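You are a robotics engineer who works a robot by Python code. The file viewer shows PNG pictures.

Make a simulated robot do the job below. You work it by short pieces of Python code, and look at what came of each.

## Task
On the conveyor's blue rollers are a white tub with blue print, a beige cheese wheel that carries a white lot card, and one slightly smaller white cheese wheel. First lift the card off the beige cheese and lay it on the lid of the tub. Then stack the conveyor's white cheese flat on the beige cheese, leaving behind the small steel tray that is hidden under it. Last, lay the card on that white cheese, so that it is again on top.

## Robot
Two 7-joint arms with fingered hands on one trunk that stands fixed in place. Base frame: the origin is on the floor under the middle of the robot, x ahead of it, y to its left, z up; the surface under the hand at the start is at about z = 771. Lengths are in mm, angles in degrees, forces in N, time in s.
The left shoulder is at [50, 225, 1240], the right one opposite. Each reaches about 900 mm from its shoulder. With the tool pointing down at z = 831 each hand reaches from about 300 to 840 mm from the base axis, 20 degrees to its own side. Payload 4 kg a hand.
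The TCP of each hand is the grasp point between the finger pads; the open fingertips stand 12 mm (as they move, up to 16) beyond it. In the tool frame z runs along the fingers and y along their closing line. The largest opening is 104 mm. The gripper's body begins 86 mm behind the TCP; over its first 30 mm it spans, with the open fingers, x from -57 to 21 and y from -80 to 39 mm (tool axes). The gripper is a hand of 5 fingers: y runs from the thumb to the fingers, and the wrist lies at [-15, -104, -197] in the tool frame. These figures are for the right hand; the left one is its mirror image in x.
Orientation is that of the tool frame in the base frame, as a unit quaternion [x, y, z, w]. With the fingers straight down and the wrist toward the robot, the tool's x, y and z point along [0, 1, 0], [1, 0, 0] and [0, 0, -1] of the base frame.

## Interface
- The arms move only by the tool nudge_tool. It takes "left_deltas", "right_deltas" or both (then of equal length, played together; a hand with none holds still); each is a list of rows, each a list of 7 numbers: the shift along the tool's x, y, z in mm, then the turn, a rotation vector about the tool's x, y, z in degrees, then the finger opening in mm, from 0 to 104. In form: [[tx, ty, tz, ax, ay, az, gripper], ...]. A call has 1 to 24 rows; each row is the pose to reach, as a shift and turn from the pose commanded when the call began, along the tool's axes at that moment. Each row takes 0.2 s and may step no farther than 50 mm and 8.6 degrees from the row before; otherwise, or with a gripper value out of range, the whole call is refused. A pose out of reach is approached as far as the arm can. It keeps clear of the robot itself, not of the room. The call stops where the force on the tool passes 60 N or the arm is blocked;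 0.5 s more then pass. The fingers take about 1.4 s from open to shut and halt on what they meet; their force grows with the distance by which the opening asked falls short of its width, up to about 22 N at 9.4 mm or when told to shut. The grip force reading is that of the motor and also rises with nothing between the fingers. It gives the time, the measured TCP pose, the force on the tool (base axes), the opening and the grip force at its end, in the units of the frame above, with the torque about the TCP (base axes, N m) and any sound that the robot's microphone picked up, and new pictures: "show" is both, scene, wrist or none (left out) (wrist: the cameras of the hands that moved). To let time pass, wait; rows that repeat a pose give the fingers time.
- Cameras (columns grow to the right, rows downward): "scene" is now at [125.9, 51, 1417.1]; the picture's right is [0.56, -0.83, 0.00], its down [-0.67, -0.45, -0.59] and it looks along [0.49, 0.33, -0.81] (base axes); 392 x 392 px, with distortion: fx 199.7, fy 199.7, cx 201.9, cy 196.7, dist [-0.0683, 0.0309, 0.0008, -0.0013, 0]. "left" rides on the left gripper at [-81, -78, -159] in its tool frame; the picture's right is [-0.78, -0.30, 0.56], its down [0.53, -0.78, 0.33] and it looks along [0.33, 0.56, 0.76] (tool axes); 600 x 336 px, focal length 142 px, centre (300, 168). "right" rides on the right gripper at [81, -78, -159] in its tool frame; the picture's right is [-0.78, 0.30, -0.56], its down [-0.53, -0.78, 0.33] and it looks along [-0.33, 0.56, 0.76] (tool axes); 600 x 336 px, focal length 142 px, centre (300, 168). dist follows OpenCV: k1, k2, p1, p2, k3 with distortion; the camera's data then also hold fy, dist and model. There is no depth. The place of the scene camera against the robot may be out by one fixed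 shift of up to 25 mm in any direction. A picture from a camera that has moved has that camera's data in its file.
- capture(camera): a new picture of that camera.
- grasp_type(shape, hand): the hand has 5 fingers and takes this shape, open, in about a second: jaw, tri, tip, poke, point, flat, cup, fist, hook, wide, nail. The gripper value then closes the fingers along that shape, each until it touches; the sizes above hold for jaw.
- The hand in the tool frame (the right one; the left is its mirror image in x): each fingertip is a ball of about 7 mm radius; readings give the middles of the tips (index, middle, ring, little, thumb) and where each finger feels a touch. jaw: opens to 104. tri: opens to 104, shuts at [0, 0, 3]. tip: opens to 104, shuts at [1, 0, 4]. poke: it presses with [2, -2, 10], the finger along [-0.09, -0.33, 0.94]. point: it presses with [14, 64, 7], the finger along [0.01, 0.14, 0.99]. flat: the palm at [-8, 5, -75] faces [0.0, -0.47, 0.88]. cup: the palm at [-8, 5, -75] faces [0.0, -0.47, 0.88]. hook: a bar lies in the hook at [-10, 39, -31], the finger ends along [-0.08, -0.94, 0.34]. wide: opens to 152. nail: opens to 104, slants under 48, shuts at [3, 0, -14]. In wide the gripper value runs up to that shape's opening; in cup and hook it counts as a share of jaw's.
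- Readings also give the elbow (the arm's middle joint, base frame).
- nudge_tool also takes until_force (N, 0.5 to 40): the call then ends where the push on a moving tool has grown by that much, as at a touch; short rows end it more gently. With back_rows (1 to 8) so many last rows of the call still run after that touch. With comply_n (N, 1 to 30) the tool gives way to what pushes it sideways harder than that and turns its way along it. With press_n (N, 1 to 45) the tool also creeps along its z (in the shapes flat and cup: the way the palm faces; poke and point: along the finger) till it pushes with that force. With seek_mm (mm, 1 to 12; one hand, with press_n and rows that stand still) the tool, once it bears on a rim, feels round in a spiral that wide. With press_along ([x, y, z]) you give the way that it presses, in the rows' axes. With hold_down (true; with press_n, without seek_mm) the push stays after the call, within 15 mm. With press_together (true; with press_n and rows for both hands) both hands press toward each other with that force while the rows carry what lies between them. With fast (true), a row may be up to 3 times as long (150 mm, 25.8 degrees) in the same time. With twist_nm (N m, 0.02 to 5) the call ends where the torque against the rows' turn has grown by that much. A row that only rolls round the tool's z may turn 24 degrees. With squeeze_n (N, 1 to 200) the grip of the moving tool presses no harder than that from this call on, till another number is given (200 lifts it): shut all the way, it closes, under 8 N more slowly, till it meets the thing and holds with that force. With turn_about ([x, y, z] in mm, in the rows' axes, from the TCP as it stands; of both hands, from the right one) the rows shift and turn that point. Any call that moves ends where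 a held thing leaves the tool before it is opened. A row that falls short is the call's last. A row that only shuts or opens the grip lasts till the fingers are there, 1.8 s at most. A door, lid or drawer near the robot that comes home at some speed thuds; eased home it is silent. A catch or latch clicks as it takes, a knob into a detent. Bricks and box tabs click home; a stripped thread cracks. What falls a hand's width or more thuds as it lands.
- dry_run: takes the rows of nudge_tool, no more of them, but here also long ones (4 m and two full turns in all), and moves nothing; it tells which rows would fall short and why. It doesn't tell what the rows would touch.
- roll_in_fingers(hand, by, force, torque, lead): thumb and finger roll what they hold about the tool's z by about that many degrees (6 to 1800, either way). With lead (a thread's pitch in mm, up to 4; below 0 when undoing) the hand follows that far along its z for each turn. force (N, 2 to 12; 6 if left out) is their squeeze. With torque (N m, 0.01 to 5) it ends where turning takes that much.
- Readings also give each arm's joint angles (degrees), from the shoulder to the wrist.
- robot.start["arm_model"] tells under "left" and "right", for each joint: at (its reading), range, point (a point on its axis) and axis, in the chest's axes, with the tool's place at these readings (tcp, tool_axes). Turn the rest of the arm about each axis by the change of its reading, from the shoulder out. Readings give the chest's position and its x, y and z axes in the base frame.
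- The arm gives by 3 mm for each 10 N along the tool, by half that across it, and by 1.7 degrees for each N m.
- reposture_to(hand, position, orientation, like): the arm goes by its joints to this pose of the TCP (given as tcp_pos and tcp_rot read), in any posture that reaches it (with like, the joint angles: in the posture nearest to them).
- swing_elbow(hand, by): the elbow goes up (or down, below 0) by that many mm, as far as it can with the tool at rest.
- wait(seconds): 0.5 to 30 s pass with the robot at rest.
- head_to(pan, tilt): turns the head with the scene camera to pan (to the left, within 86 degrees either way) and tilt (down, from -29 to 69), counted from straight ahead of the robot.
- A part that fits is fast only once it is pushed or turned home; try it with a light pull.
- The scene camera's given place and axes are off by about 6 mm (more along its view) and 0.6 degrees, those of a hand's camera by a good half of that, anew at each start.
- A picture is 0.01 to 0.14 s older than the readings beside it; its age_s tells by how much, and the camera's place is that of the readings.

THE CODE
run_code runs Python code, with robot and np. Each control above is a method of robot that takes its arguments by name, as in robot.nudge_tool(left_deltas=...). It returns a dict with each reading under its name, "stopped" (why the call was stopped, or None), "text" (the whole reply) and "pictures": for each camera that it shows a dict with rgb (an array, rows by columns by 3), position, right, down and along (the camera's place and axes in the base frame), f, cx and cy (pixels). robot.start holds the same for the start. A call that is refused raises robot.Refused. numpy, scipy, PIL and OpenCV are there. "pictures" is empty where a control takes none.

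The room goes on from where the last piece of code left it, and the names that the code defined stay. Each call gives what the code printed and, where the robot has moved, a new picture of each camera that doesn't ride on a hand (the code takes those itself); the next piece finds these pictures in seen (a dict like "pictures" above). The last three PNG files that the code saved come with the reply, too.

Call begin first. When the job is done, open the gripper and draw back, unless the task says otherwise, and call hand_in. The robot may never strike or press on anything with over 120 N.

Request:
begin()

```text
The code runs in /workdir/runs/start0.
t: 0.0
left_tcp_pos: [389.6, 420.7, 1152.2]
left_tcp_rot: [0.538, 0.843, 0.0, 0.0]
left_wrist_force: [-0.1, 0.1, 0.5]
left_moment: [0.0, -0.01, -0.02]
left_opening: 103.7
left_grasp_force: 0.0
left_shape: jaw
left_fingertips: [[-6.5, 58.0, 2.8], [11.1, 59.5, 3.5], [28.0, 59.9, -0.1], [42.8, 56.5, -18.6], [0.1, -59.3, 2.4]]
left_joint angles: [36.8, 107.5, -21.8, 132.4, 78.8, -73.8, 63.2]
left_elbow: [6.5, 563.8, 1331.7]
right_tcp_pos: [550.2, 0.4, 1175.2]
right_tcp_rot: [0.538, 0.843, 0.0, 0.0]
right_wrist_force: [0.3, 0.0, 0.1]
right_moment: [0.02, 0.03, -0.01]
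right_opening: 103.8
right_grasp_force: 0.1
right_shape: jaw
right_fingertips: [[5.5, 58.3, 2.8], [-11.0, 59.5, 4.0], [-27.8, 59.5, -0.7], [-43.1, 56.5, -18.8], [0.1, -59.2, 2.4]]
right_joint angles: [83.6, 21.3, -59.3, 100.9, 60.4, -93.9, 44.4]
right_elbow: [376.2, -335.6, 1212.0]
chest position: [-0.7, 0.3, 1240.0]
chest axes: [[1.0, 0.0, 0.0], [0.0, 1.0, 0.0], [0.0, 0.0, 1.0]]
head pan, tilt: [33.9, 53.9]
at 0 s; pictures: scene
```

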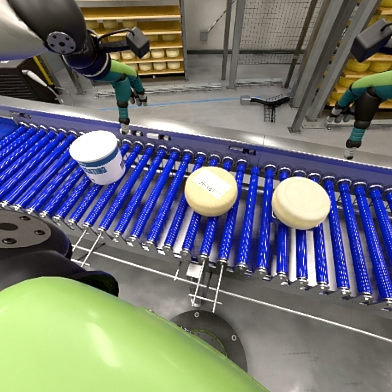

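```python
import numpy as np, cv2, json
from PIL import Image
print(robot.start.keys())
print(robot.start['text'])
print({k:(v if k!='rgb' else v.shape) for k,v in robot.start['pictures']['scene'].items()})
print(json.dumps(robot.start['arm_model'],default=str))
def save(name,img,s=1):
    im=Image.fromarray(img)
    if s!=1: im=im.resize((int(im.width*s),int(im.height*s)),Image.BICUBIC)
    im.save(name)
for c in ['left','right','scene']:
    r=robot.capture(camera=c)
    p=r['pictures'][c]
    print({k:(v if k!='rgb' else v.shape) for k,v in p.items()})
    save(c+'.png',p['rgb'],2 if c!='scene' else 3)
```

```text
dict_keys(['stopped', 'text', 't', 'left_tcp_pos', 'left_tcp_rot', 'left_wrist_force', 'left_moment', 'left_opening', 'left_grasp_force', 'left_shape', 'left_fingertips', 'left_joint angles', 'left_elbow', 'right_tcp_pos', 'right_tcp_rot', 'right_wrist_force', 'right_moment', 'right_opening', 'right_grasp_force', 'right_shape', 'right_fingertips', 'right_joint angles', 'right_elbow', 'chest position', 'chest axes', 'head pan, tilt', 'pictures', 'arm_model'])
t: 0.0
left_tcp_pos: [389.6, 420.7, 1152.2]
left_tcp_rot: [0.538, 0.843, 0.0, 0.0]
left_wrist_force: [-0.1, 0.1, 0.5]
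left_moment: [0.0, -0.01, -0.02]
left_opening: 103.7
left_grasp_force: 0.0
left_shape: jaw
left_fingertips: [[-6.5, 58.0, 2.8], [11.1, 59.5, 3.5], [28.0, 59.9, -0.1], [42.8, 56.5, -18.6], [0.1, -59.3, 2.4]]
left_joint angles: [36.8, 107.5, -21.8, 132.4, 78.8, -73.8, 63.2]
left_elbow: [6.5, 563.8, 1331.7]
right_tcp_pos: [550.2, 0.4, 1175.2]
right_tcp_rot: [0.538, 0.843, 0.0, 0.0]
right_wrist_force: [0.3, 0.0, 0.1]
right_moment: [0.02, 0.03, -0.01]
right_opening: 103.8
right_grasp_force: 0.1
right_shape: jaw
right_fingertips: [[5.5, 58.3, 2.8], [-11.0, 59.5, 4.0], [-27.8, 59.5, -0.7], [-43.1, 56.5, -18.8], [0.1, -59.2, 2.4]]
right_joint angles: [83.6, 21.3, -59.3, 100.9, 60.4, -93.9, 44.4]
right_elbow: [376.2, -335.6, 1212.0]
chest position: [-0.7, 0.3, 1240.0]
chest axes: [[1.0, 0.0, 0.0], [0.0, 1.0, 0.0], [0.0, 0.0, 1.0]]
head pan, tilt: [33.9, 53.9]
{'position': array([ 125.9,   51. , 1417.1]), 'right': array([ 0.5583, -0.8296,  0.    ]), 'down': array([-0.6704, -0.4511, -0.5892]), 'along': array([ 0.4888,  0.3289, -0.808 ]), 'f': 199.7, 'cx': 201.9, 'cy': 196.7, 'fy': 199.7, 'dist': array([-0.0683,  0.0309,  0.0008, -0.0013,  0.    ]), 'model': 'radial', 'age_s': 0.026, 'rgb': (392, 392, 3)}
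{"left": {"at": [36.76, 107.54, -21.75, 132.44, 78.76, -73.81, 63.19], "range": [[-66.0, 170.0], [-23.0, 147.0], [-147.0, 147.0], [2.0, 144.0], [-164.0, 164.0], [-115.0, 115.0], [-172.0, 172.0]], "point": [[50.0, 155.0, 0.0], [50.0, 225.0, 0.0], [31.1, 325.1, 25.4], [6.0, 561.0, 90.0], [103.5, 517.3, 101.3], [289.1, 391.4, 109.9], [319.1, 405.3, 65.9]], "axis": [[0.0, -1.0, 0.0], [0.8012, 0.0, 0.5984], [0.1804, -0.9535, -0.2415], [0.2331, 0.2799, -0.9313], [-0.827, 0.561, -0.0383], [-0.4564, -0.7095, -0.5369], [-0.5459, -0.2531, 0.7987]], "slides": [false, false, false, false, false, false, false], "tcp": [390.2, 421.7, -87.4], "tool_axes": [[-0.4212, 0.907, -0.0004], [0.907, 0.4212, -0.0001], [0.0001, -0.0004, -1.0]]}, "right": {"at": [83.63, 21.28, -59.34, 100.89, 60.44, -93.91, 44.43], "range": [[-66.0, 170.0], [-23.0, 147.0], [-147.0, 147.0], [2.0, 144.0], [-164.0, 164.0], [-115.0, 115.0], [-172.0, 172.0]], "point": [[50.0, -155.0, 0.0], [50.0, -225.0, 0.0], [147.2, -263.1, -10.9], [381.5, -336.0, -26.7], [420.6, -249.7, 24.0], [462.2, -57.7, 132.5], [492.2, -43.8, 88.5]], "axis": [[0.0, -1.0, 0.0], [-0.1109, 0.0, -0.9938], [0.9261, -0.3629, -0.1034], [-0.0885, -0.4751, 0.8755], [0.1852, 0.8557, 0.4831], [0.8077, -0.4126, 0.4212], [0.5458, 0.2532, -0.7988]], "slides": [false, false, false, false, false, false, false], "tcp": [550.5, -0.1, -64.8], "tool_axes": [[-0.4207, 0.9072, 0.0001], [0.9072, 0.4207, -0.0002], [-0.0002, 0.0, -1.0]]}}
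{'position': array([ 352.9,  315.7, 1310.3]), 'right': array([ 0.0576, -0.8291, -0.556 ]), 'down': array([-0.9295,  0.1587, -0.3329]), 'along': array([ 0.3643,  0.5361, -0.7616]), 'f': 142.2, 'cx': 300.0, 'cy': 168.0, 'age_s': 0.033, 'rgb': (336, 600, 3)}
{'position': array([ 445. ,   41.7, 1335.4]), 'right': array([ 0.5953, -0.5786,  0.5576]), 'down': array([-0.4792, -0.8126, -0.3316]), 'along': array([ 0.6449, -0.0698, -0.7611]), 'f': 142.2, 'cx': 300.0, 'cy': 168.0, 'age_s': 0.019, 'rgb': (336, 600, 3)}
{'position': array([ 125.9,   51. , 1417.1]), 'right': array([ 0.5583, -0.8296,  0.    ]), 'down': array([-0.6704, -0.4511, -0.5892]), 'along': array([ 0.4888,  0.3289, -0.808 ]), 'f': 199.7, 'cx': 201.9, 'cy': 196.7, 'fy': 199.7, 'dist': array([-0.0683,  0.0309,  0.0008, -0.0013,  0.    ]), 'model': 'radial', 'age_s': 0.026, 'rgb': (392, 392, 3)}
at 0 s; pictures: left.png, right.png, scene.png
```

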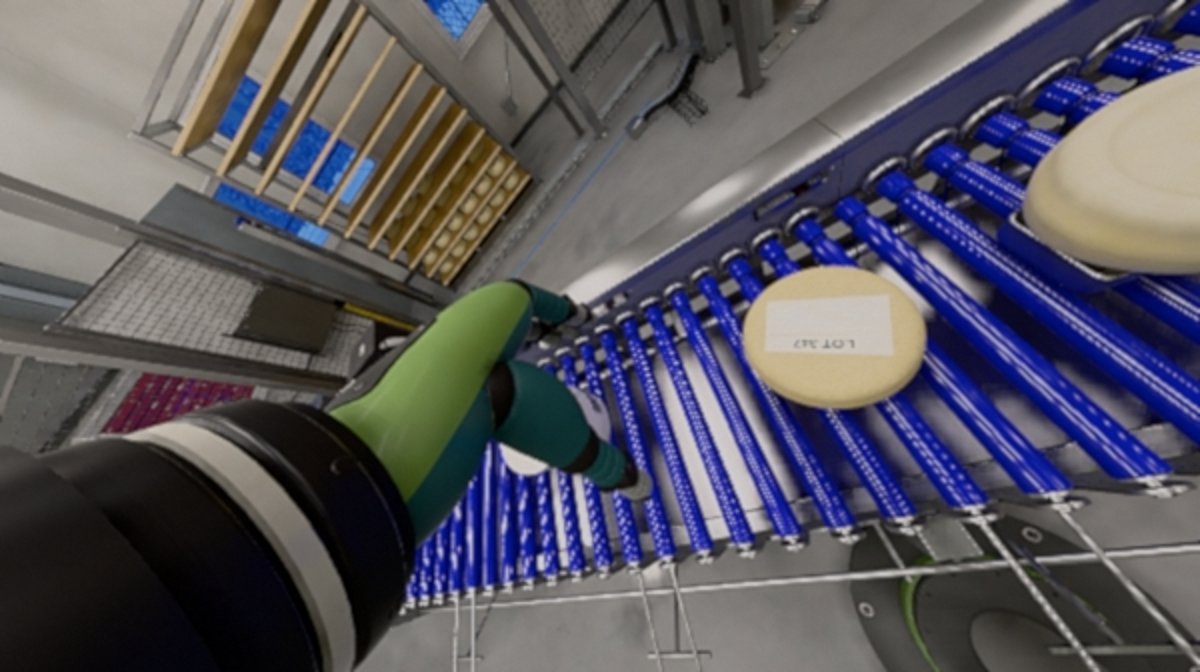

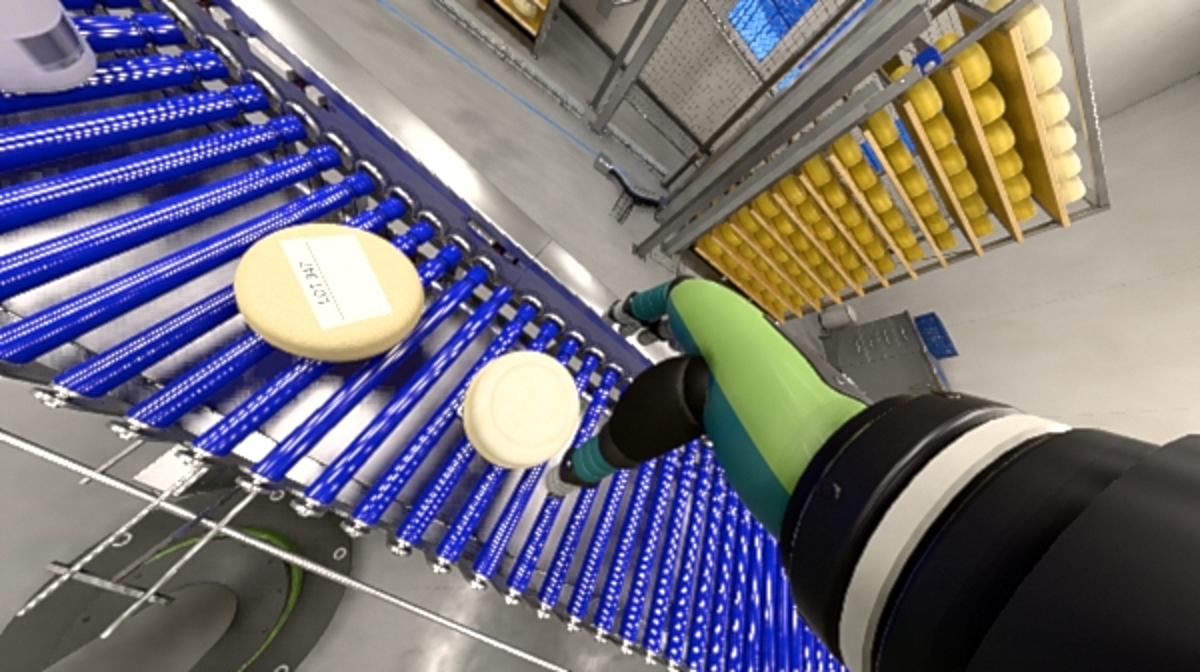

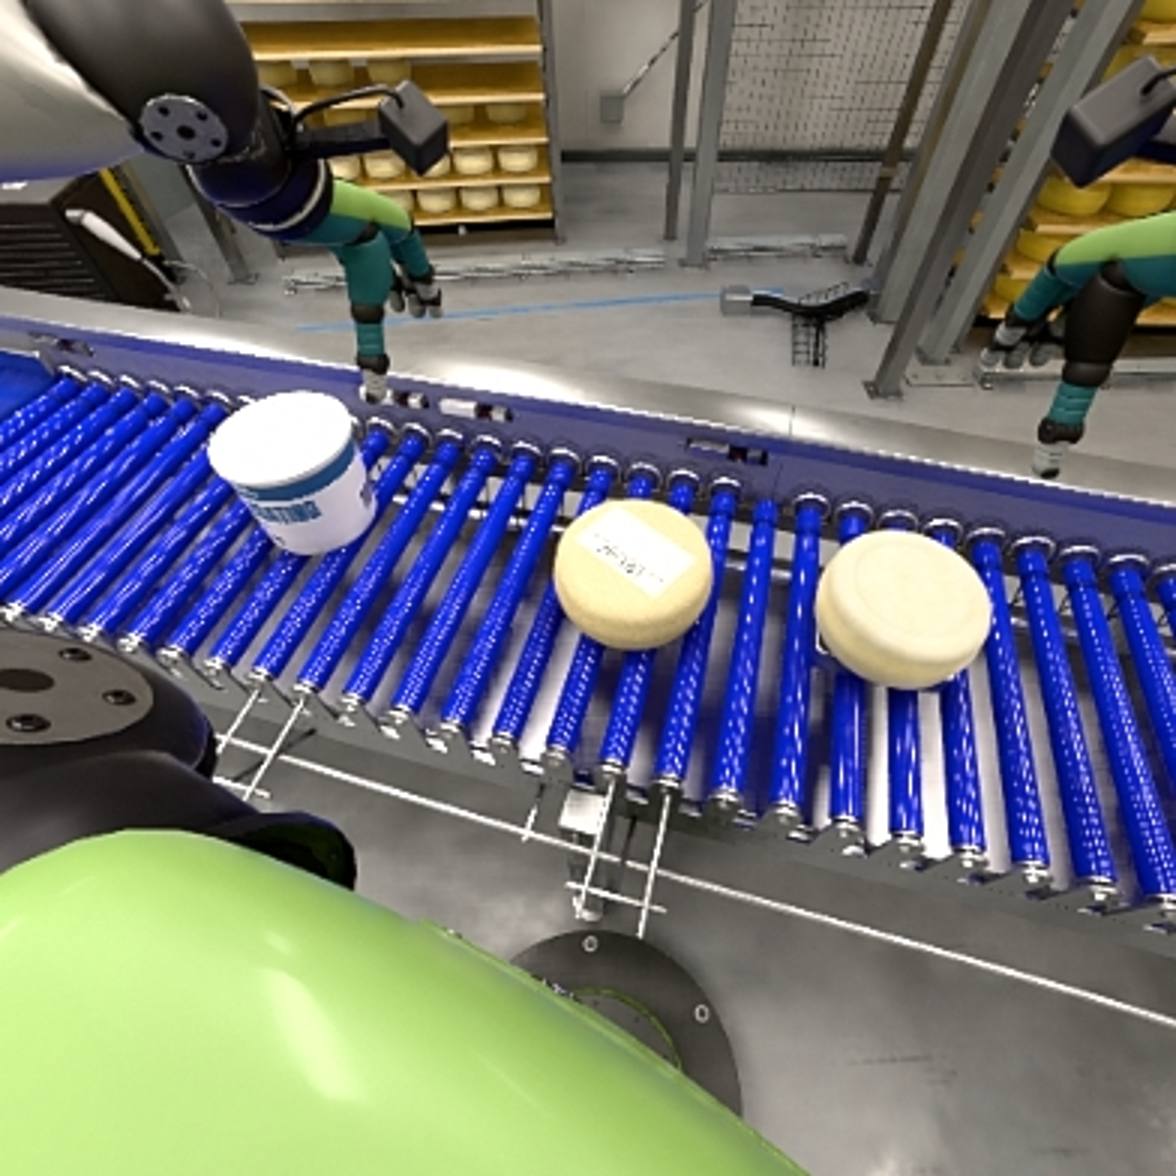

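```python
from scipy.spatial.transform import Rotation as Rot
from scipy.optimize import least_squares
np.set_printoptions(precision=2,suppress=True,linewidth=150)
def cap(c): return robot.capture(camera=c)['pictures'][c]
def ray(p,u,v):
    if 'dist' in p and p.get('dist') is not None:
        K=np.array([[p['f'],0,p['cx']],[0,p.get('fy',p['f']),p['cy']],[0,0,1.]])
        x,y=cv2.undistortPointsIter(np.array([[[u,v]]],float),K,np.array(p['dist'],float),None,None,(3,50,1e-9))[0,0]
    else:
        x=(u-p['cx'])/p['f'];y=(v-p['cy'])/p['f']
    d=p['right']*x+p['down']*y+p['along']
    return np.array(p['position'],float),d/np.linalg.norm(d)
def proj(p,P):
    P=np.atleast_2d(P)-p['position']
    z=P@p['along'];x=P@p['right']/z;y=P@p['down']/z
    if 'dist' in p and p.get('dist') is not None:
        k1,k2,p1,p2,k3=p['dist'];r2=x*x+y*y;s=1+k1*r2+k2*r2*r2+k3*r2**3
        x,y=x*s+2*p1*x*y+p2*(r2+2*x*x),y*s+p1*(r2+2*y*y)+2*p2*x*y
    return np.stack([p['cx']+p['f']*x,p['cy']+p.get('fy',p['f'])*y],1)
def onz(p,u,v,z):
    o,d=ray(p,u,v);return o+d*(z-o[2])/d[2]
def tri(obs):
    A=np.zeros((3,3));b=np.zeros(3);rs=[ray(*o) for o in obs]
    for o,d in rs:
        M=np.eye(3)-np.outer(d,d);A+=M;b+=M@o
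    P=np.linalg.solve(A,b)
    return P,[float(np.linalg.norm(np.cross(P-o,d))) for o,d in rs]
def crop(p,box,s=6,name=None,pts=None,grid=10):
    img=p['rgb'] if isinstance(p,dict) else p
    x0,y0,x1,y1=box
    im=cv2.resize(img[y0:y1,x0:x1],None,fx=s,fy=s,interpolation=cv2.INTER_CUBIC)
    im=np.ascontiguousarray(im)
    if grid:
        for x in range((x0//grid+1)*grid,x1,grid):
            X=int((x-x0+.5)*s);cv2.line(im,(X,0),(X,8),(255,0,0),1);cv2.putText(im,str(x),(X-12,20),0,.38,(255,0,0),1)
        for y in range((y0//grid+1)*grid,y1,grid):
            Y=int((y-y0+.5)*s);cv2.line(im,(0,Y),(8,Y),(255,0,0),1);cv2.putText(im,str(y),(10,Y+4),0,.38,(255,0,0),1)
    if pts is not None:
        for u,v in pts:
            if np.isfinite(u) and abs(u)<5000 and abs(v)<5000:
                cv2.circle(im,(int((u-x0+.5)*s),int((v-y0+.5)*s)),2,(255,0,0),-1)
    if name: Image.fromarray(im).save(name)
    return im
L0,R0,S0=cap('left'),cap('right'),cap('scene')
crop(L0,(360,120,480,215),8,'a.png');crop(R0,(105,100,225,195),8,'b.png');crop(S0,(175,155,295,235),8,'c.png')
```

```text
at 0 s; pictures: a.png, b.png, c.png
```

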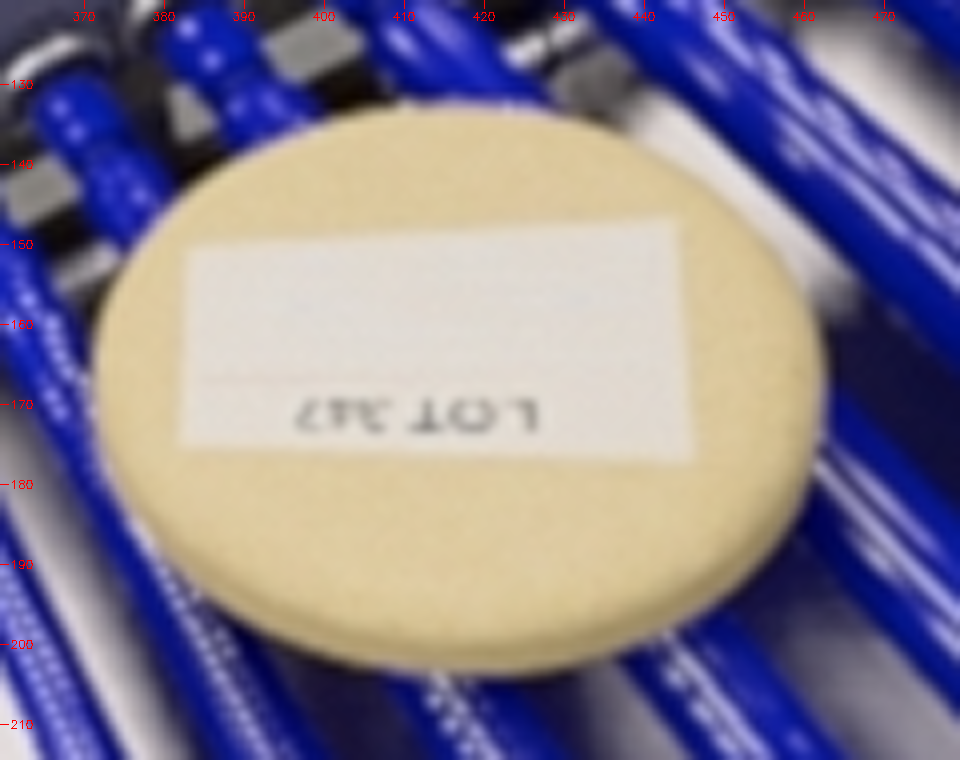

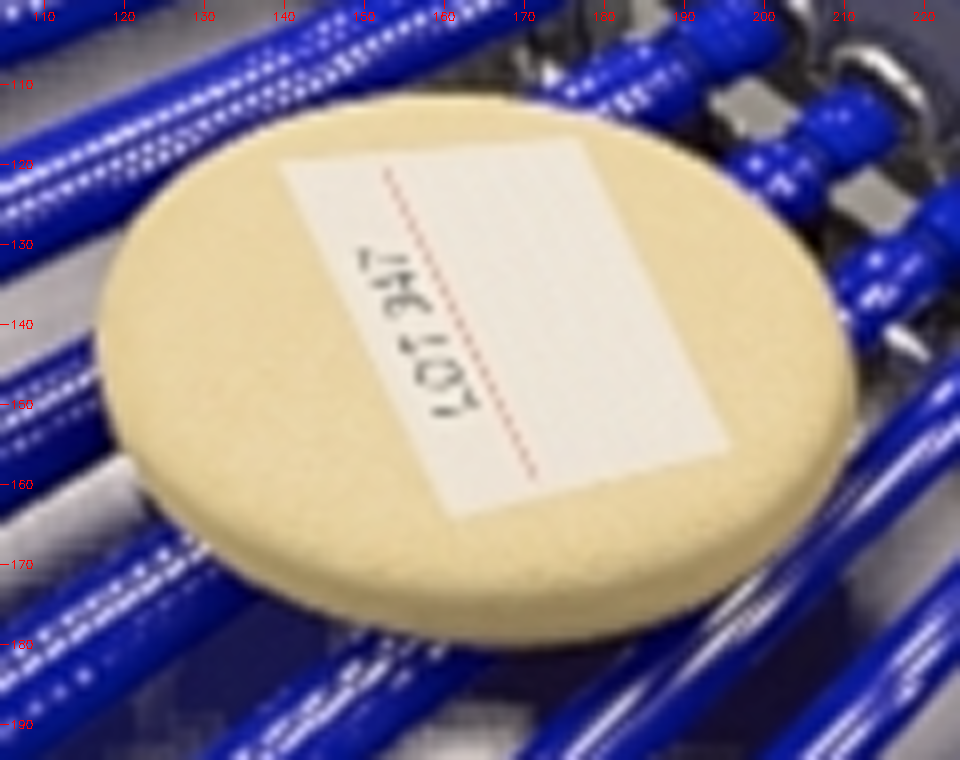

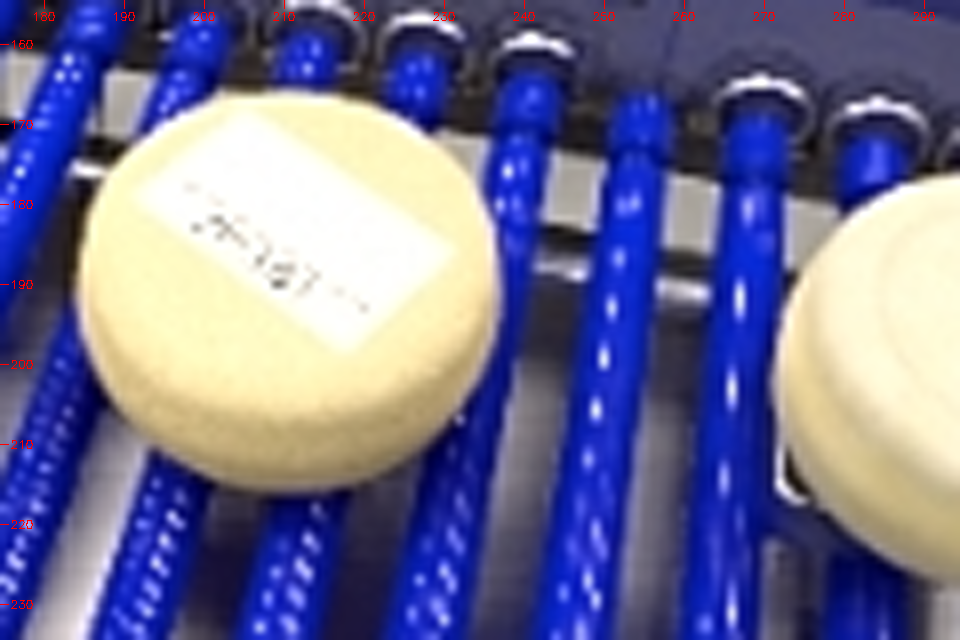

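```python
cl=[(382,175.3),(446.5,177.3),(444,146.4),(383,150.5)]
cr=[(139.3,119.5),(161.7,164.5),(196,155.6),(177,116.5)]
cs=[(191.3,178.3),(217.7,198.5),(231.5,185.5),(205,168)]
C=[]
for a,b,c in zip(cl,cr,cs):
    P,e=tri([(L0,*a),(R0,*b)]);P3,e3=tri([(L0,*a),(R0,*b),(S0,*c)])
    print(P,np.round(e,1),P3,np.round(e3,1), proj(S0,P),c);C.append(P)
C=np.array(C)
print([np.linalg.norm(C[i]-C[(i+1)%4]) for i in range(4)],C.mean(0))
crop(L0,(480,10,600,170),6,'a.png');crop(R0,(215,160,305,250),8,'b.png');crop(S0,(60,120,140,195),10,'c.png')
```

```text
[490.02 342.   887.69] [2.7 2.7] [490.06 341.46 889.1 ] [3.  2.4 0.7] [[191.05 178.65]] (191.3, 178.3)
[469.63 219.61 883.63] [2.6 2.6] [469.6  219.74 885.46] [3.  2.4 0.8] [[217.76 199.09]] (217.7, 198.5)
[541.87 207.48 887.7 ] [1.9 1.9] [541.62 207.83 888.44] [2.  1.9 0.7] [[231.79 185.75]] (231.5, 185.5)
[563.61 329.82 886.46] [2.8 2.8] [563.57 330.49 885.43] [2.6 3.1 1. ] [[205.44 167.78]] (205, 168)
[np.float64(124.15035373541096), np.float64(73.36000715282417), np.float64(124.26299210389551), np.float64(74.60227243287049)] [516.28 274.73 886.37]
at 0 s; pictures: a.png, b.png, c.png
```

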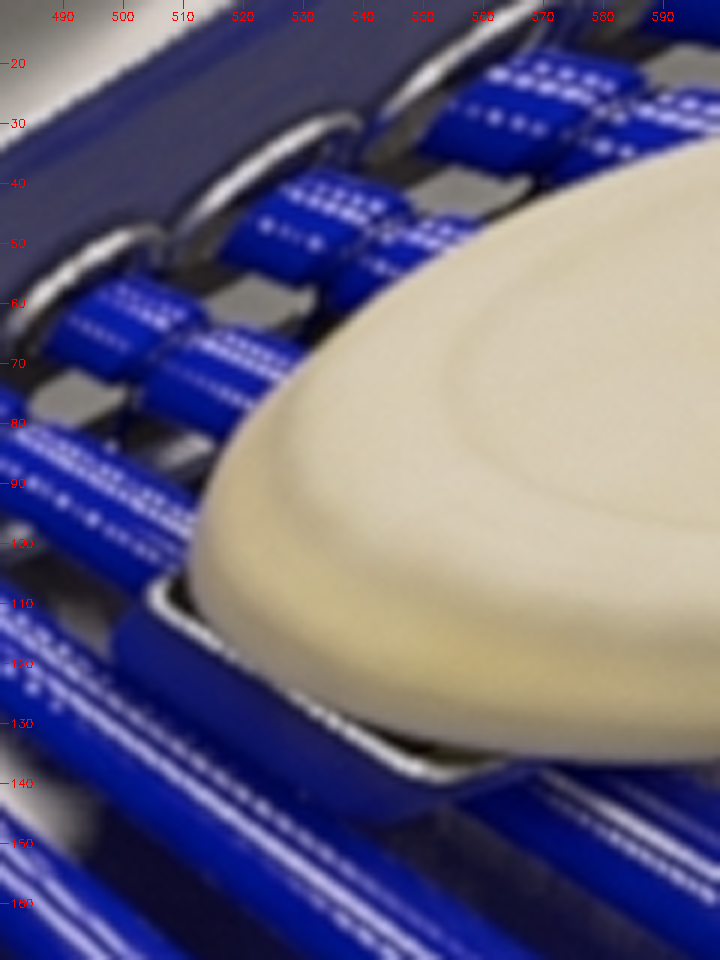

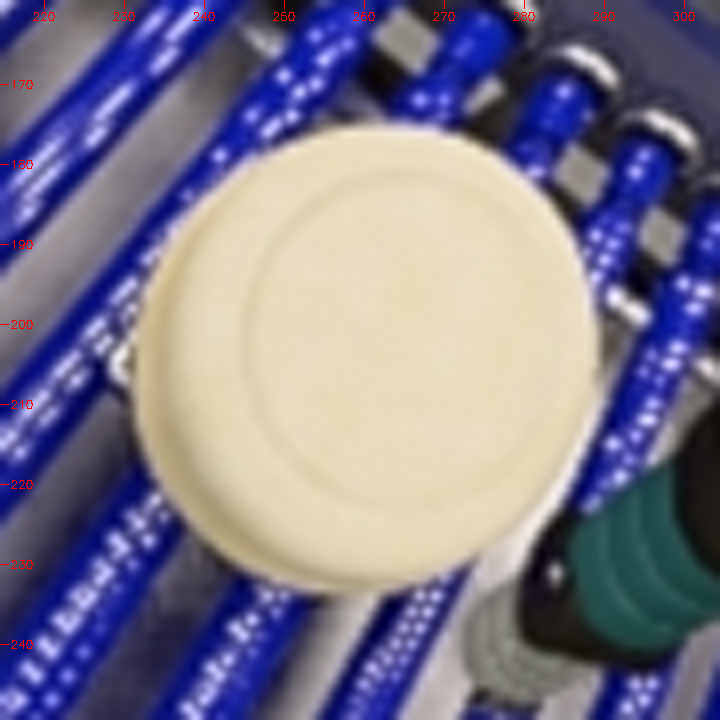

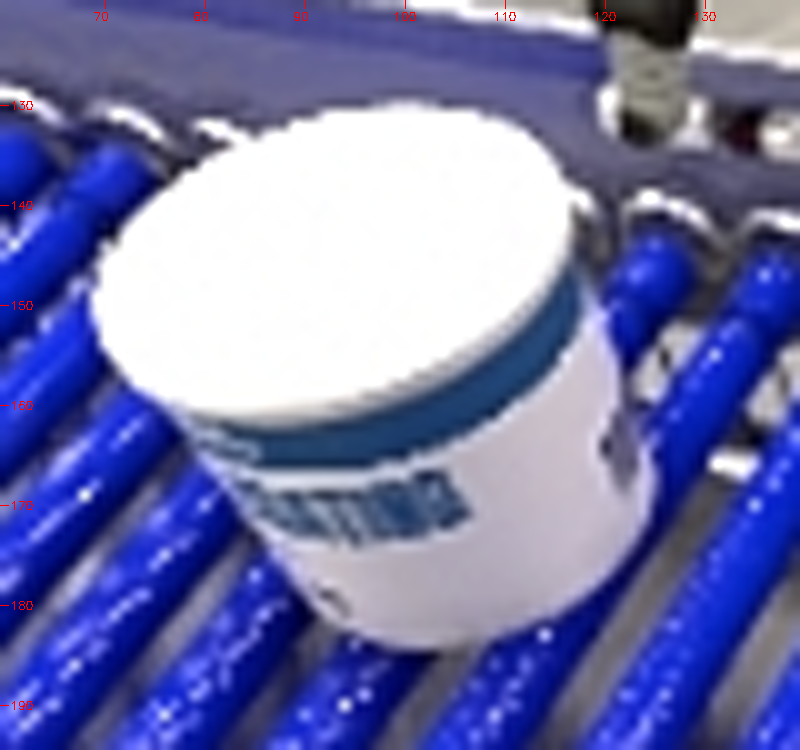

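```python
def contour_of(p,seed,thr_fn,up=4,box=None):
    img=cv2.resize(p['rgb'],None,fx=up,fy=up,interpolation=cv2.INTER_CUBIC).astype(int)
    m=thr_fn(img).astype(np.uint8)
    m=cv2.morphologyEx(m,cv2.MORPH_OPEN,np.ones((5,5),np.uint8))
    n,lab=cv2.connectedComponents(m)
    l=lab[int(seed[1]*up),int(seed[0]*up)]
    cs,_=cv2.findContours((lab==l).astype(np.uint8),cv2.RETR_EXTERNAL,cv2.CHAIN_APPROX_NONE)
    c=max(cs,key=len)[:,0,:].astype(float)
    c=(c+.5)/up-.5
    H,W=p['rgb'].shape[:2]
    c=c[(c[:,0]>2)&(c[:,0]<W-3)&(c[:,1]>2)&(c[:,1]<H-3)]
    return c[::6]
ch=lambda im:(im[...,0]-im[...,2]>12)&(im[...,0]>90)
def wheel_pts(cx,cy,zt,R,h,rr,n=90):
    prof=[]
    for a in np.linspace(0,np.pi/2,7):
        prof.append((R-rr+rr*np.sin(a),zt-rr+rr*np.cos(a)))
        prof.append((R-rr+rr*np.sin(a),zt-h+rr-rr*np.cos(a)))
    th=np.linspace(0,2*np.pi,n,endpoint=False)
    return np.concatenate([np.stack([cx+r*np.cos(th),cy+r*np.sin(th),np.full(n,z)],1) for r,z in prof])
def sil_res(p,pts,c):
    uv=proj(p,pts).astype(np.float32);h=cv2.convexHull(uv)
    return np.array([cv2.pointPolygonTest(h,(float(u),float(v)),True) for u,v in c])
def fitwheel(obs,x0,fix={}):
    idx=[i for i in range(6) if i not in fix]
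    def full(x):
        f=np.array(x0,float);f[idx]=x
        for k,v in fix.items():f[k]=v
        return f
    r=least_squares(lambda x:np.concatenate([sil_res(p,wheel_pts(*full(x)),c) for p,c in obs]),np.array(x0,float)[idx],loss='soft_l1',f_scale=.5,diff_step=1e-3)
    return full(r.x),np.sqrt(np.mean(r.fun**2))
ob=[(L0,contour_of(L0,(420,190),ch)),(R0,contour_of(R0,(130,150),ch)),(S0,contour_of(S0,(205,203),ch))]
print(fitwheel(ob,[505,275,886,90,70,15]))
ow=[(L0,contour_of(L0,(560,100),ch)),(R0,contour_of(R0,(260,205),ch)),(S0,contour_of(S0,(300,215),ch))]
print(fitwheel(ow,[600,0,886,80,60,15]))
crop(L0,(340,10,600,220),4,'a.png',pts=np.r_[ob[0][1],ow[0][1]]);crop(R0,(100,100,305,250),5,'b.png',pts=np.r_[ob[1][1],ow[1][1]]);crop(S0,(170,150,340,240),6,'c.png',pts=np.r_[ob[2][1],ow[2][1]])
```

```text
(array([515.81, 274.61, 907.64,  96.64, 124.33,  59.28]), np.float64(0.8395832421038151))
(array([600.33,   0.  , 921.45,  71.23,  52.13, -11.81]), np.float64(2.05741991196795))
at 0 s; pictures: a.png, b.png, c.png
```

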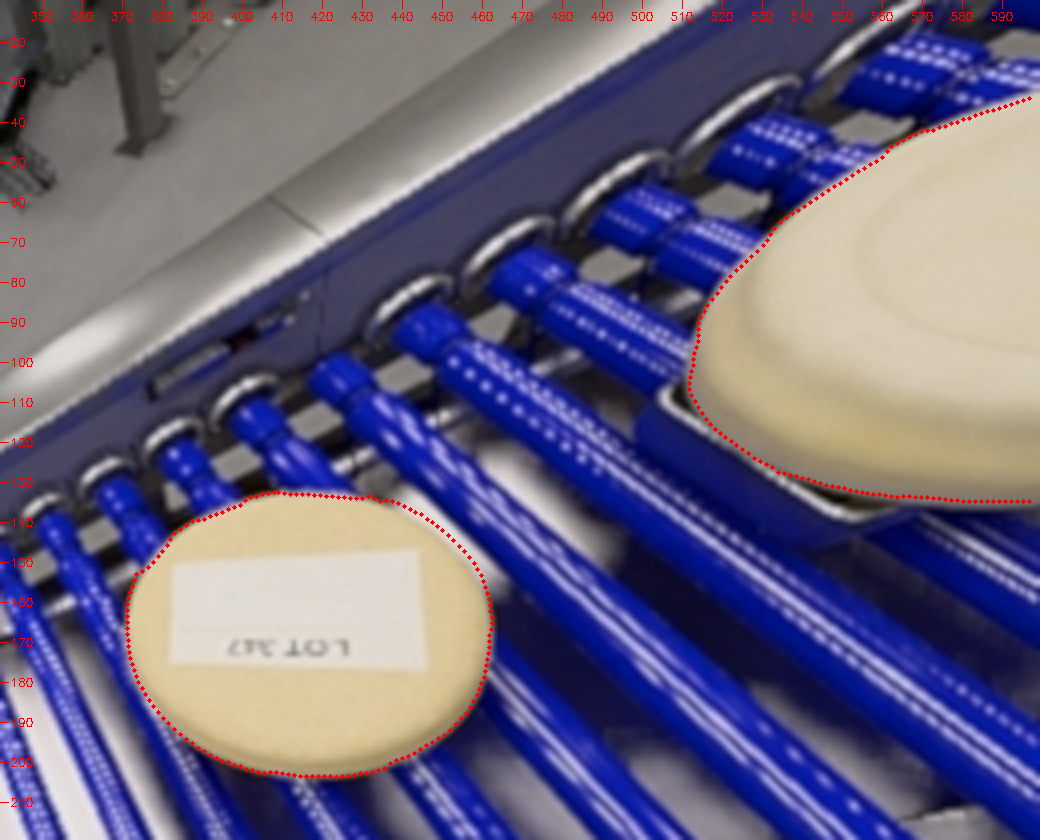

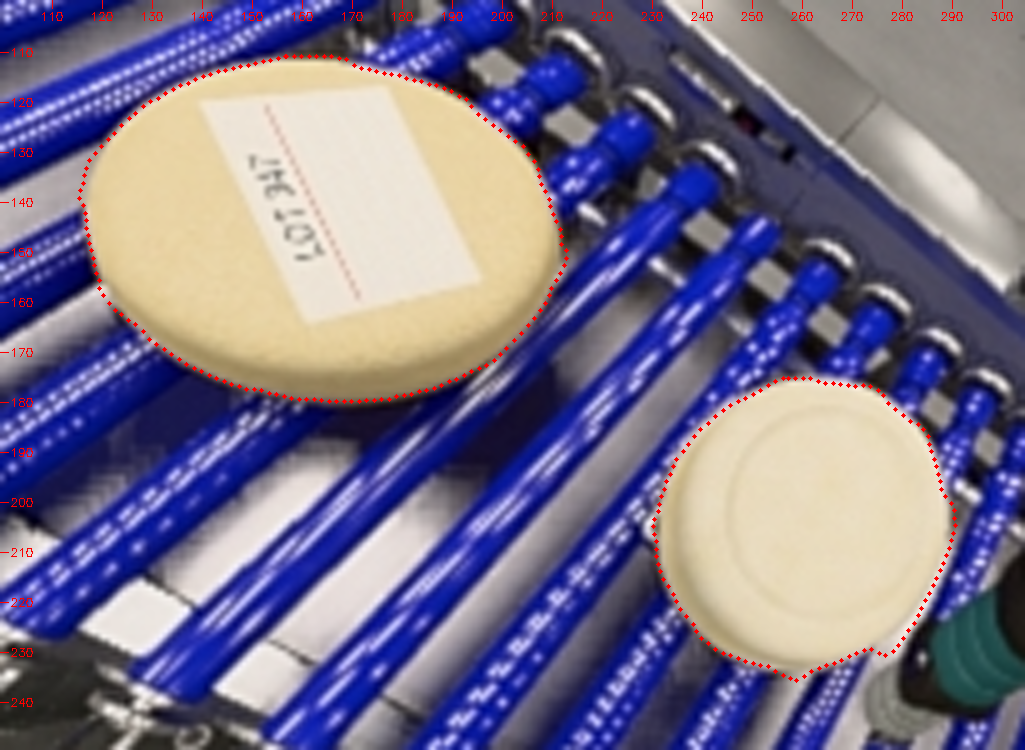

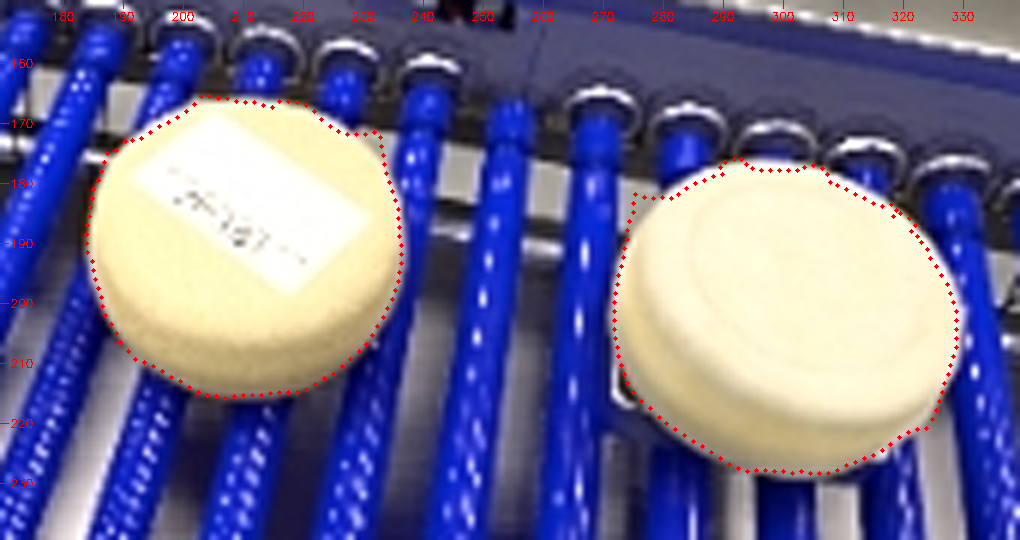

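```python
ST=dict(robot.start)
def upd(r):
    for k,v in r.items():
        if k not in('pictures',): ST[k]=v
    return r
def pose(h): return np.array(ST[h+'_tcp_pos'],float),Rot.from_quat(ST[h+'_tcp_rot'])
CMD={h:pose(h) for h in('left','right')}
GR={'left':104,'right':104}
def sync(h): CMD[h]=pose(h)
def frame(z,y):
    z=np.array(z,float);z/=np.linalg.norm(z);y=np.array(y,float);y-=z*(y@z);y/=np.linalg.norm(y)
    return Rot.from_matrix(np.stack([np.cross(y,z),y,z],1))
def mkrows(h,P,Rr,g,n,base=None):
    p0,r0=base or CMD[h]
    d=r0.inv().apply(np.array(P,float)-p0);w=np.degrees((r0.inv()*Rr).as_rotvec())
    return [list(map(float,np.r_[d*(i+1)/n,w*(i+1)/n,g])) for i in range(n)]
def nsteps(h,P,Rr,step,astep):
    p0,r0=CMD[h]
    return max(1,int(np.ceil(max(np.linalg.norm(np.array(P)-p0)/step,np.degrees((r0.inv()*Rr).magnitude())/astep))))
def brief(r,hs=('left','right')):
    print('t',r.get('t'),'stopped',r['stopped'])
    for h in hs:
        print(' ',h,np.array(r[h+'_tcp_pos']),'F',r[h+'_wrist_force'],'M',r[h+'_moment'],'op',r[h+'_opening'],'gf',r[h+'_grasp_force'],'q',np.round(r[h+'_joint angles']).astype(int),'el',np.round(r[h+'_elbow']).astype(int))
    extra=[l for l in r['text'].split('\n') if not l.startswith(('left_','right_','t:','chest','head'))]
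    if extra: print('  ',extra)
def move(tg,step=30,astep=6,hold=0,quiet=False,**kw):
    """tg: {hand:(P,R,g)}; None keeps"""
    T={}
    for h,(P,Rr,g) in tg.items():
        T[h]=(CMD[h][0].copy() if P is None else np.array(P,float),CMD[h][1] if Rr is None else Rr,GR[h] if g is None else g)
    while True:
        n=max(nsteps(h,T[h][0],T[h][1],step,astep) for h in T)
        m=min(n,24-hold);args={};ends={}
        for h,(P,Rr,g) in T.items():
            rows=mkrows(h,P,Rr,g,n)[:m]
            if m==n: rows+= [rows[-1]]*hold
            args[h+'_deltas']=rows
            p0,r0=CMD[h];ends[h]=(p0+r0.apply(rows[-1][:3]),r0*Rot.from_rotvec(np.radians(rows[-1][3:6])))
        r=upd(robot.nudge_tool(**args,**kw))
        bad=bool(r['stopped'])
        for h in T:
            GR[h]=T[h][2];p,rr=pose(h)
            e=np.linalg.norm(p-ends[h][0]);ea=np.degrees((rr.inv()*ends[h][1]).magnitude())
            if bad or e>4 or ea>2 or any(k in kw for k in('press_n','comply_n')):
                sync(h)
                if not bad and not any(k in kw for k in('press_n','comply_n')): print('OFF',h,round(e,1),round(ea,1));bad=True
            else: CMD[h]=ends[h]
        if bad or m==n: break
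    if not quiet or bad: brief(r,list(T))
    return r
def dry(h,P,Rr,g=None,n=4):
    r=robot.dry_run(**{h+'_deltas':mkrows(h,P,Rr,GR[h] if g is None else g,n)});print(r['text']);return r
AM=robot.start['arm_model'];CH=np.array(robot.start['chest position'])
def fk(h,q,full=False):
    m=AM[h];Rm=np.eye(3);t=np.zeros(3);pts=[]
    for i in range(7):
        a=np.array(m['axis'][i]);p=np.array(m['point'][i]);pts.append(Rm@p+t+CH)
        Ri=Rot.from_rotvec(a/np.linalg.norm(a)*np.radians(q[i]-m['at'][i])).as_matrix()
        t=Rm@(p-Ri@p)+t;Rm=Rm@Ri
    P=Rm@np.array(m['tcp'])+t+CH;Rr=Rot.from_matrix(Rm@np.array(m['tool_axes']).T)
    return (P,Rr,np.array(pts)) if full else (P,Rr)
def ik(h,P,Rr,q0,w=0.02,margin=3):
    rg=np.array(AM[h]['range']);lo=rg[:,0]+margin;hi=rg[:,1]-margin;q0=np.clip(np.array(q0,float),lo+.1,hi-.1)
    def f(q):
        p,r=fk(h,q);return np.r_[p-P,300*(r.inv()*Rr).as_rotvec(),w*(q-q0)]
    s=least_squares(f,q0,bounds=(lo,hi),max_nfev=60)
    return s.x,np.linalg.norm(s.fun[:6])
def down(yaw): return frame([0,0,-1],[np.cos(np.radians(yaw)),np.sin(np.radians(yaw)),0])
print(fk('left',ST['left_joint angles'])[0],fk('right',ST['right_joint angles'])[0])
dry('left',[380,470,1060],down(25));dry('right',[540,-110,1030],down(25))
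```

```text
[ 389.61  421.94 1152.47] [ 549.98    0.01 1175.27]
every row is in reach
left fingertips at the last pose, as now bent (base frame): [[436.0, 490.0, 1057.0], [429.0, 506.0, 1056.0], [423.0, 522.0, 1060.0], [414.0, 534.0, 1079.0], [327.0, 446.0, 1058.0]]
every row is in reach
right fingertips at the last pose, as now bent (base frame): [[590.0, -81.0, 1027.0], [598.0, -96.0, 1026.0], [606.0, -111.0, 1030.0], [610.0, -125.0, 1049.0], [487.0, -135.0, 1028.0]]
at 0 s; pictures: scene
```

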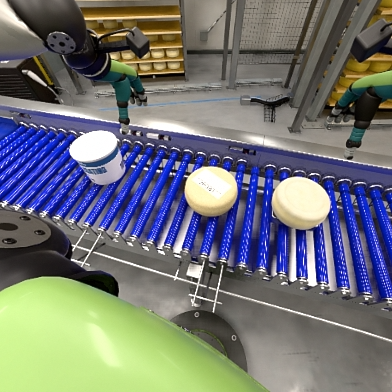

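```python
r=move({'left':([340,760,1120],down(45),104),'right':([540,-130,1040],down(15),104)},show='wrist')
L1,R1=cap('left'),cap('right')
save('a.png',L1['rgb'],2);save('b.png',R1['rgb'],2)
```

```text
t 2.9 stopped None
  left [ 339.7  760.8 1118.8] F [-0.5, 0.1, -0.8] M [0.03, 0.03, -0.01] op 103.7 gf 0.0 q [ 47 115 -56  87  91 -51  28] el [ -38  546 1342]
  right [ 539.8 -130.5 1041.8] F [0.0, -0.4, 0.0] M [-0.04, 0.02, 0.01] op 103.6 gf 0.1 q [ 66  44 -61 116  51 -83  48] el [ 297 -455 1140]
   ["left joints allow a turn about the tool's z of: [100.0, -70.0]", "right joints allow a turn about the tool's z of: [130.0, -210.0]"]
at 3 s; pictures: scene, a.png, b.png
```

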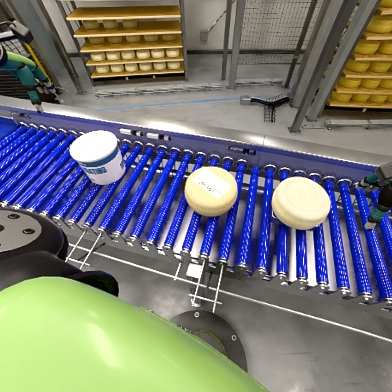

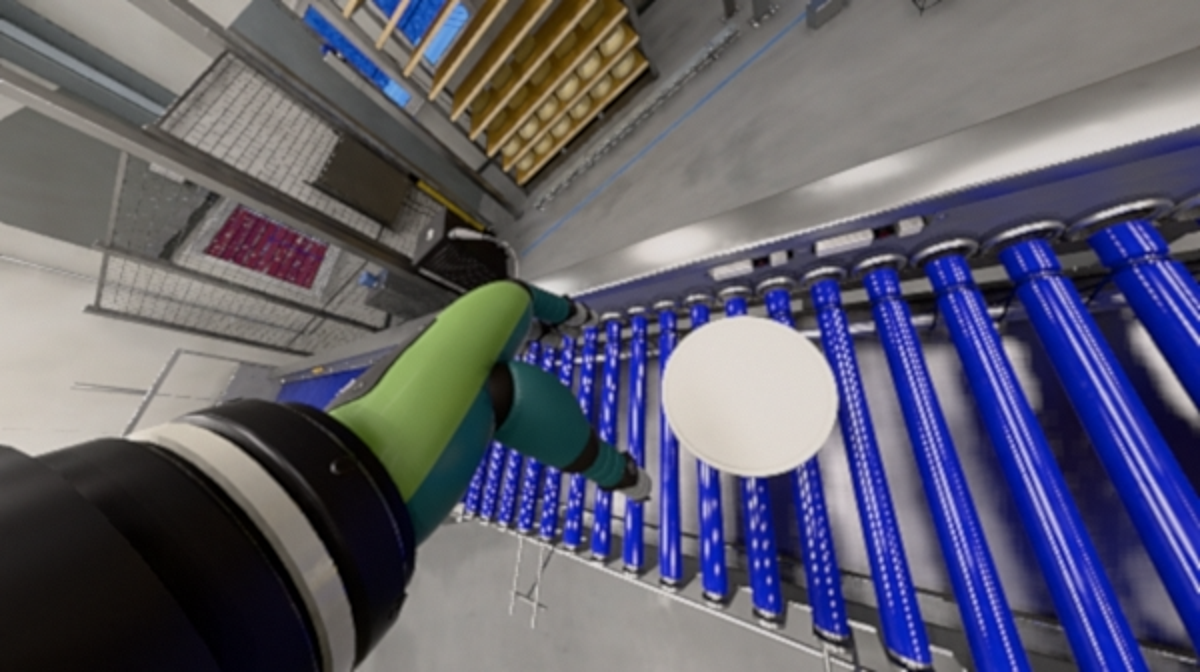

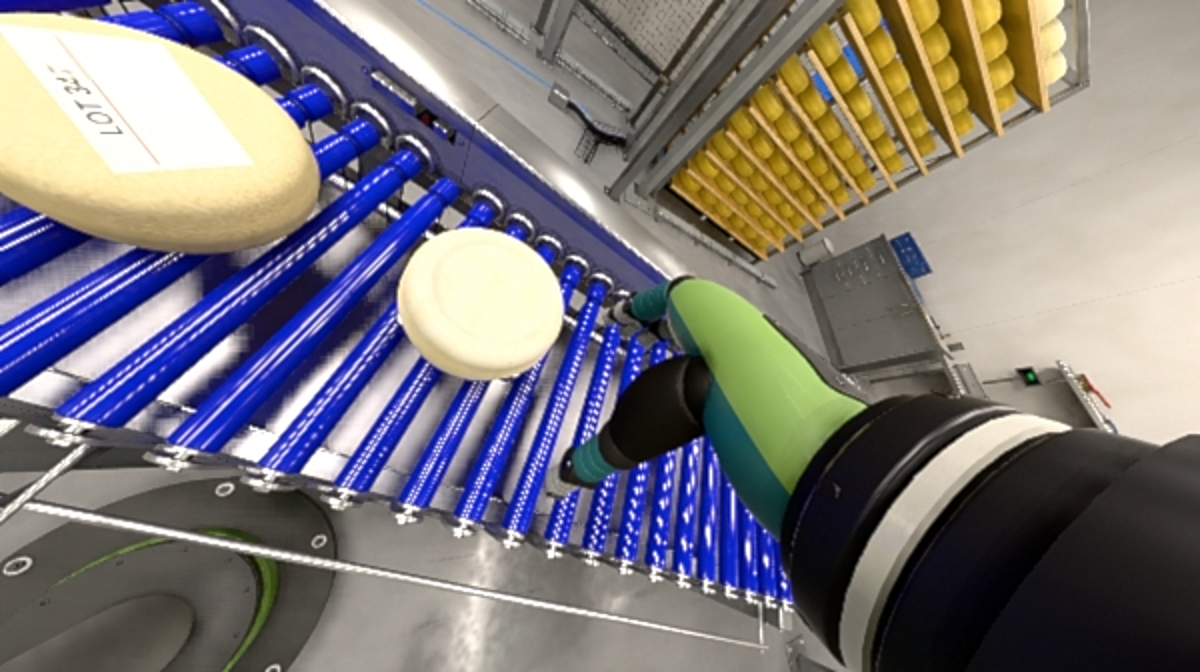

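```python
def lsq(f,x0,steps,**kw):
    x0=np.array(x0,float);steps=np.broadcast_to(steps,x0.shape)
    def J(x):
        return np.stack([(f(x+np.eye(len(x))[i]*steps[i])-f(x-np.eye(len(x))[i]*steps[i]))/(2*steps[i]) for i in range(len(x))],1)
    return least_squares(f,x0,jac=J,max_nfev=40,**kw)
def fitwheel(obs,x0,fix={}):
    idx=[i for i in range(6) if i not in fix]
    def full(x):
        f=np.array(x0,float);f[idx]=x
        for k,v in fix.items():f[k]=v
        return f
    r=lsq(lambda x:np.concatenate([sil_res(p,wheel_pts(*full(x)),c) for p,c in obs]),np.array(x0,float)[idx],.3,loss='cauchy',f_scale=.5)
    return full(r.x),np.median(np.abs(r.fun))
ch=lambda im:(im[...,0]-im[...,2]>18)&(im[...,0]>90)
ob=[(L0,contour_of(L0,(420,190),ch)),(R0,contour_of(R0,(130,150),ch)),(S0,contour_of(S0,(205,203),ch)),(R1,contour_of(R1,(100,105),ch))]
print(fitwheel(ob,[510,275,886,92,80,15],{2:886}))
ow=[(L0,contour_of(L0,(560,100),ch)),(R0,contour_of(R0,(260,205),ch)),(S0,contour_of(S0,(300,215),ch)),(R1,contour_of(R1,(240,170),ch))]
print(fitwheel(ow,[600,0,900,85,70,20]))
crop(R1,(0,0,300,220),4,'a.png',pts=np.r_[ob[3][1],ow[3][1]]);crop(L1,(315,140,435,250),8,'b.png')
```

```text
(array([518.91, 274.69, 886.  ,  97.46,  94.46,  38.22]), np.float64(0.9713694358451841))
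(array([612.8 , -13.45, 928.91,  87.62, 106.93,  42.98]), np.float64(0.5976572998307734))
at 3 s; pictures: a.png, b.png
```

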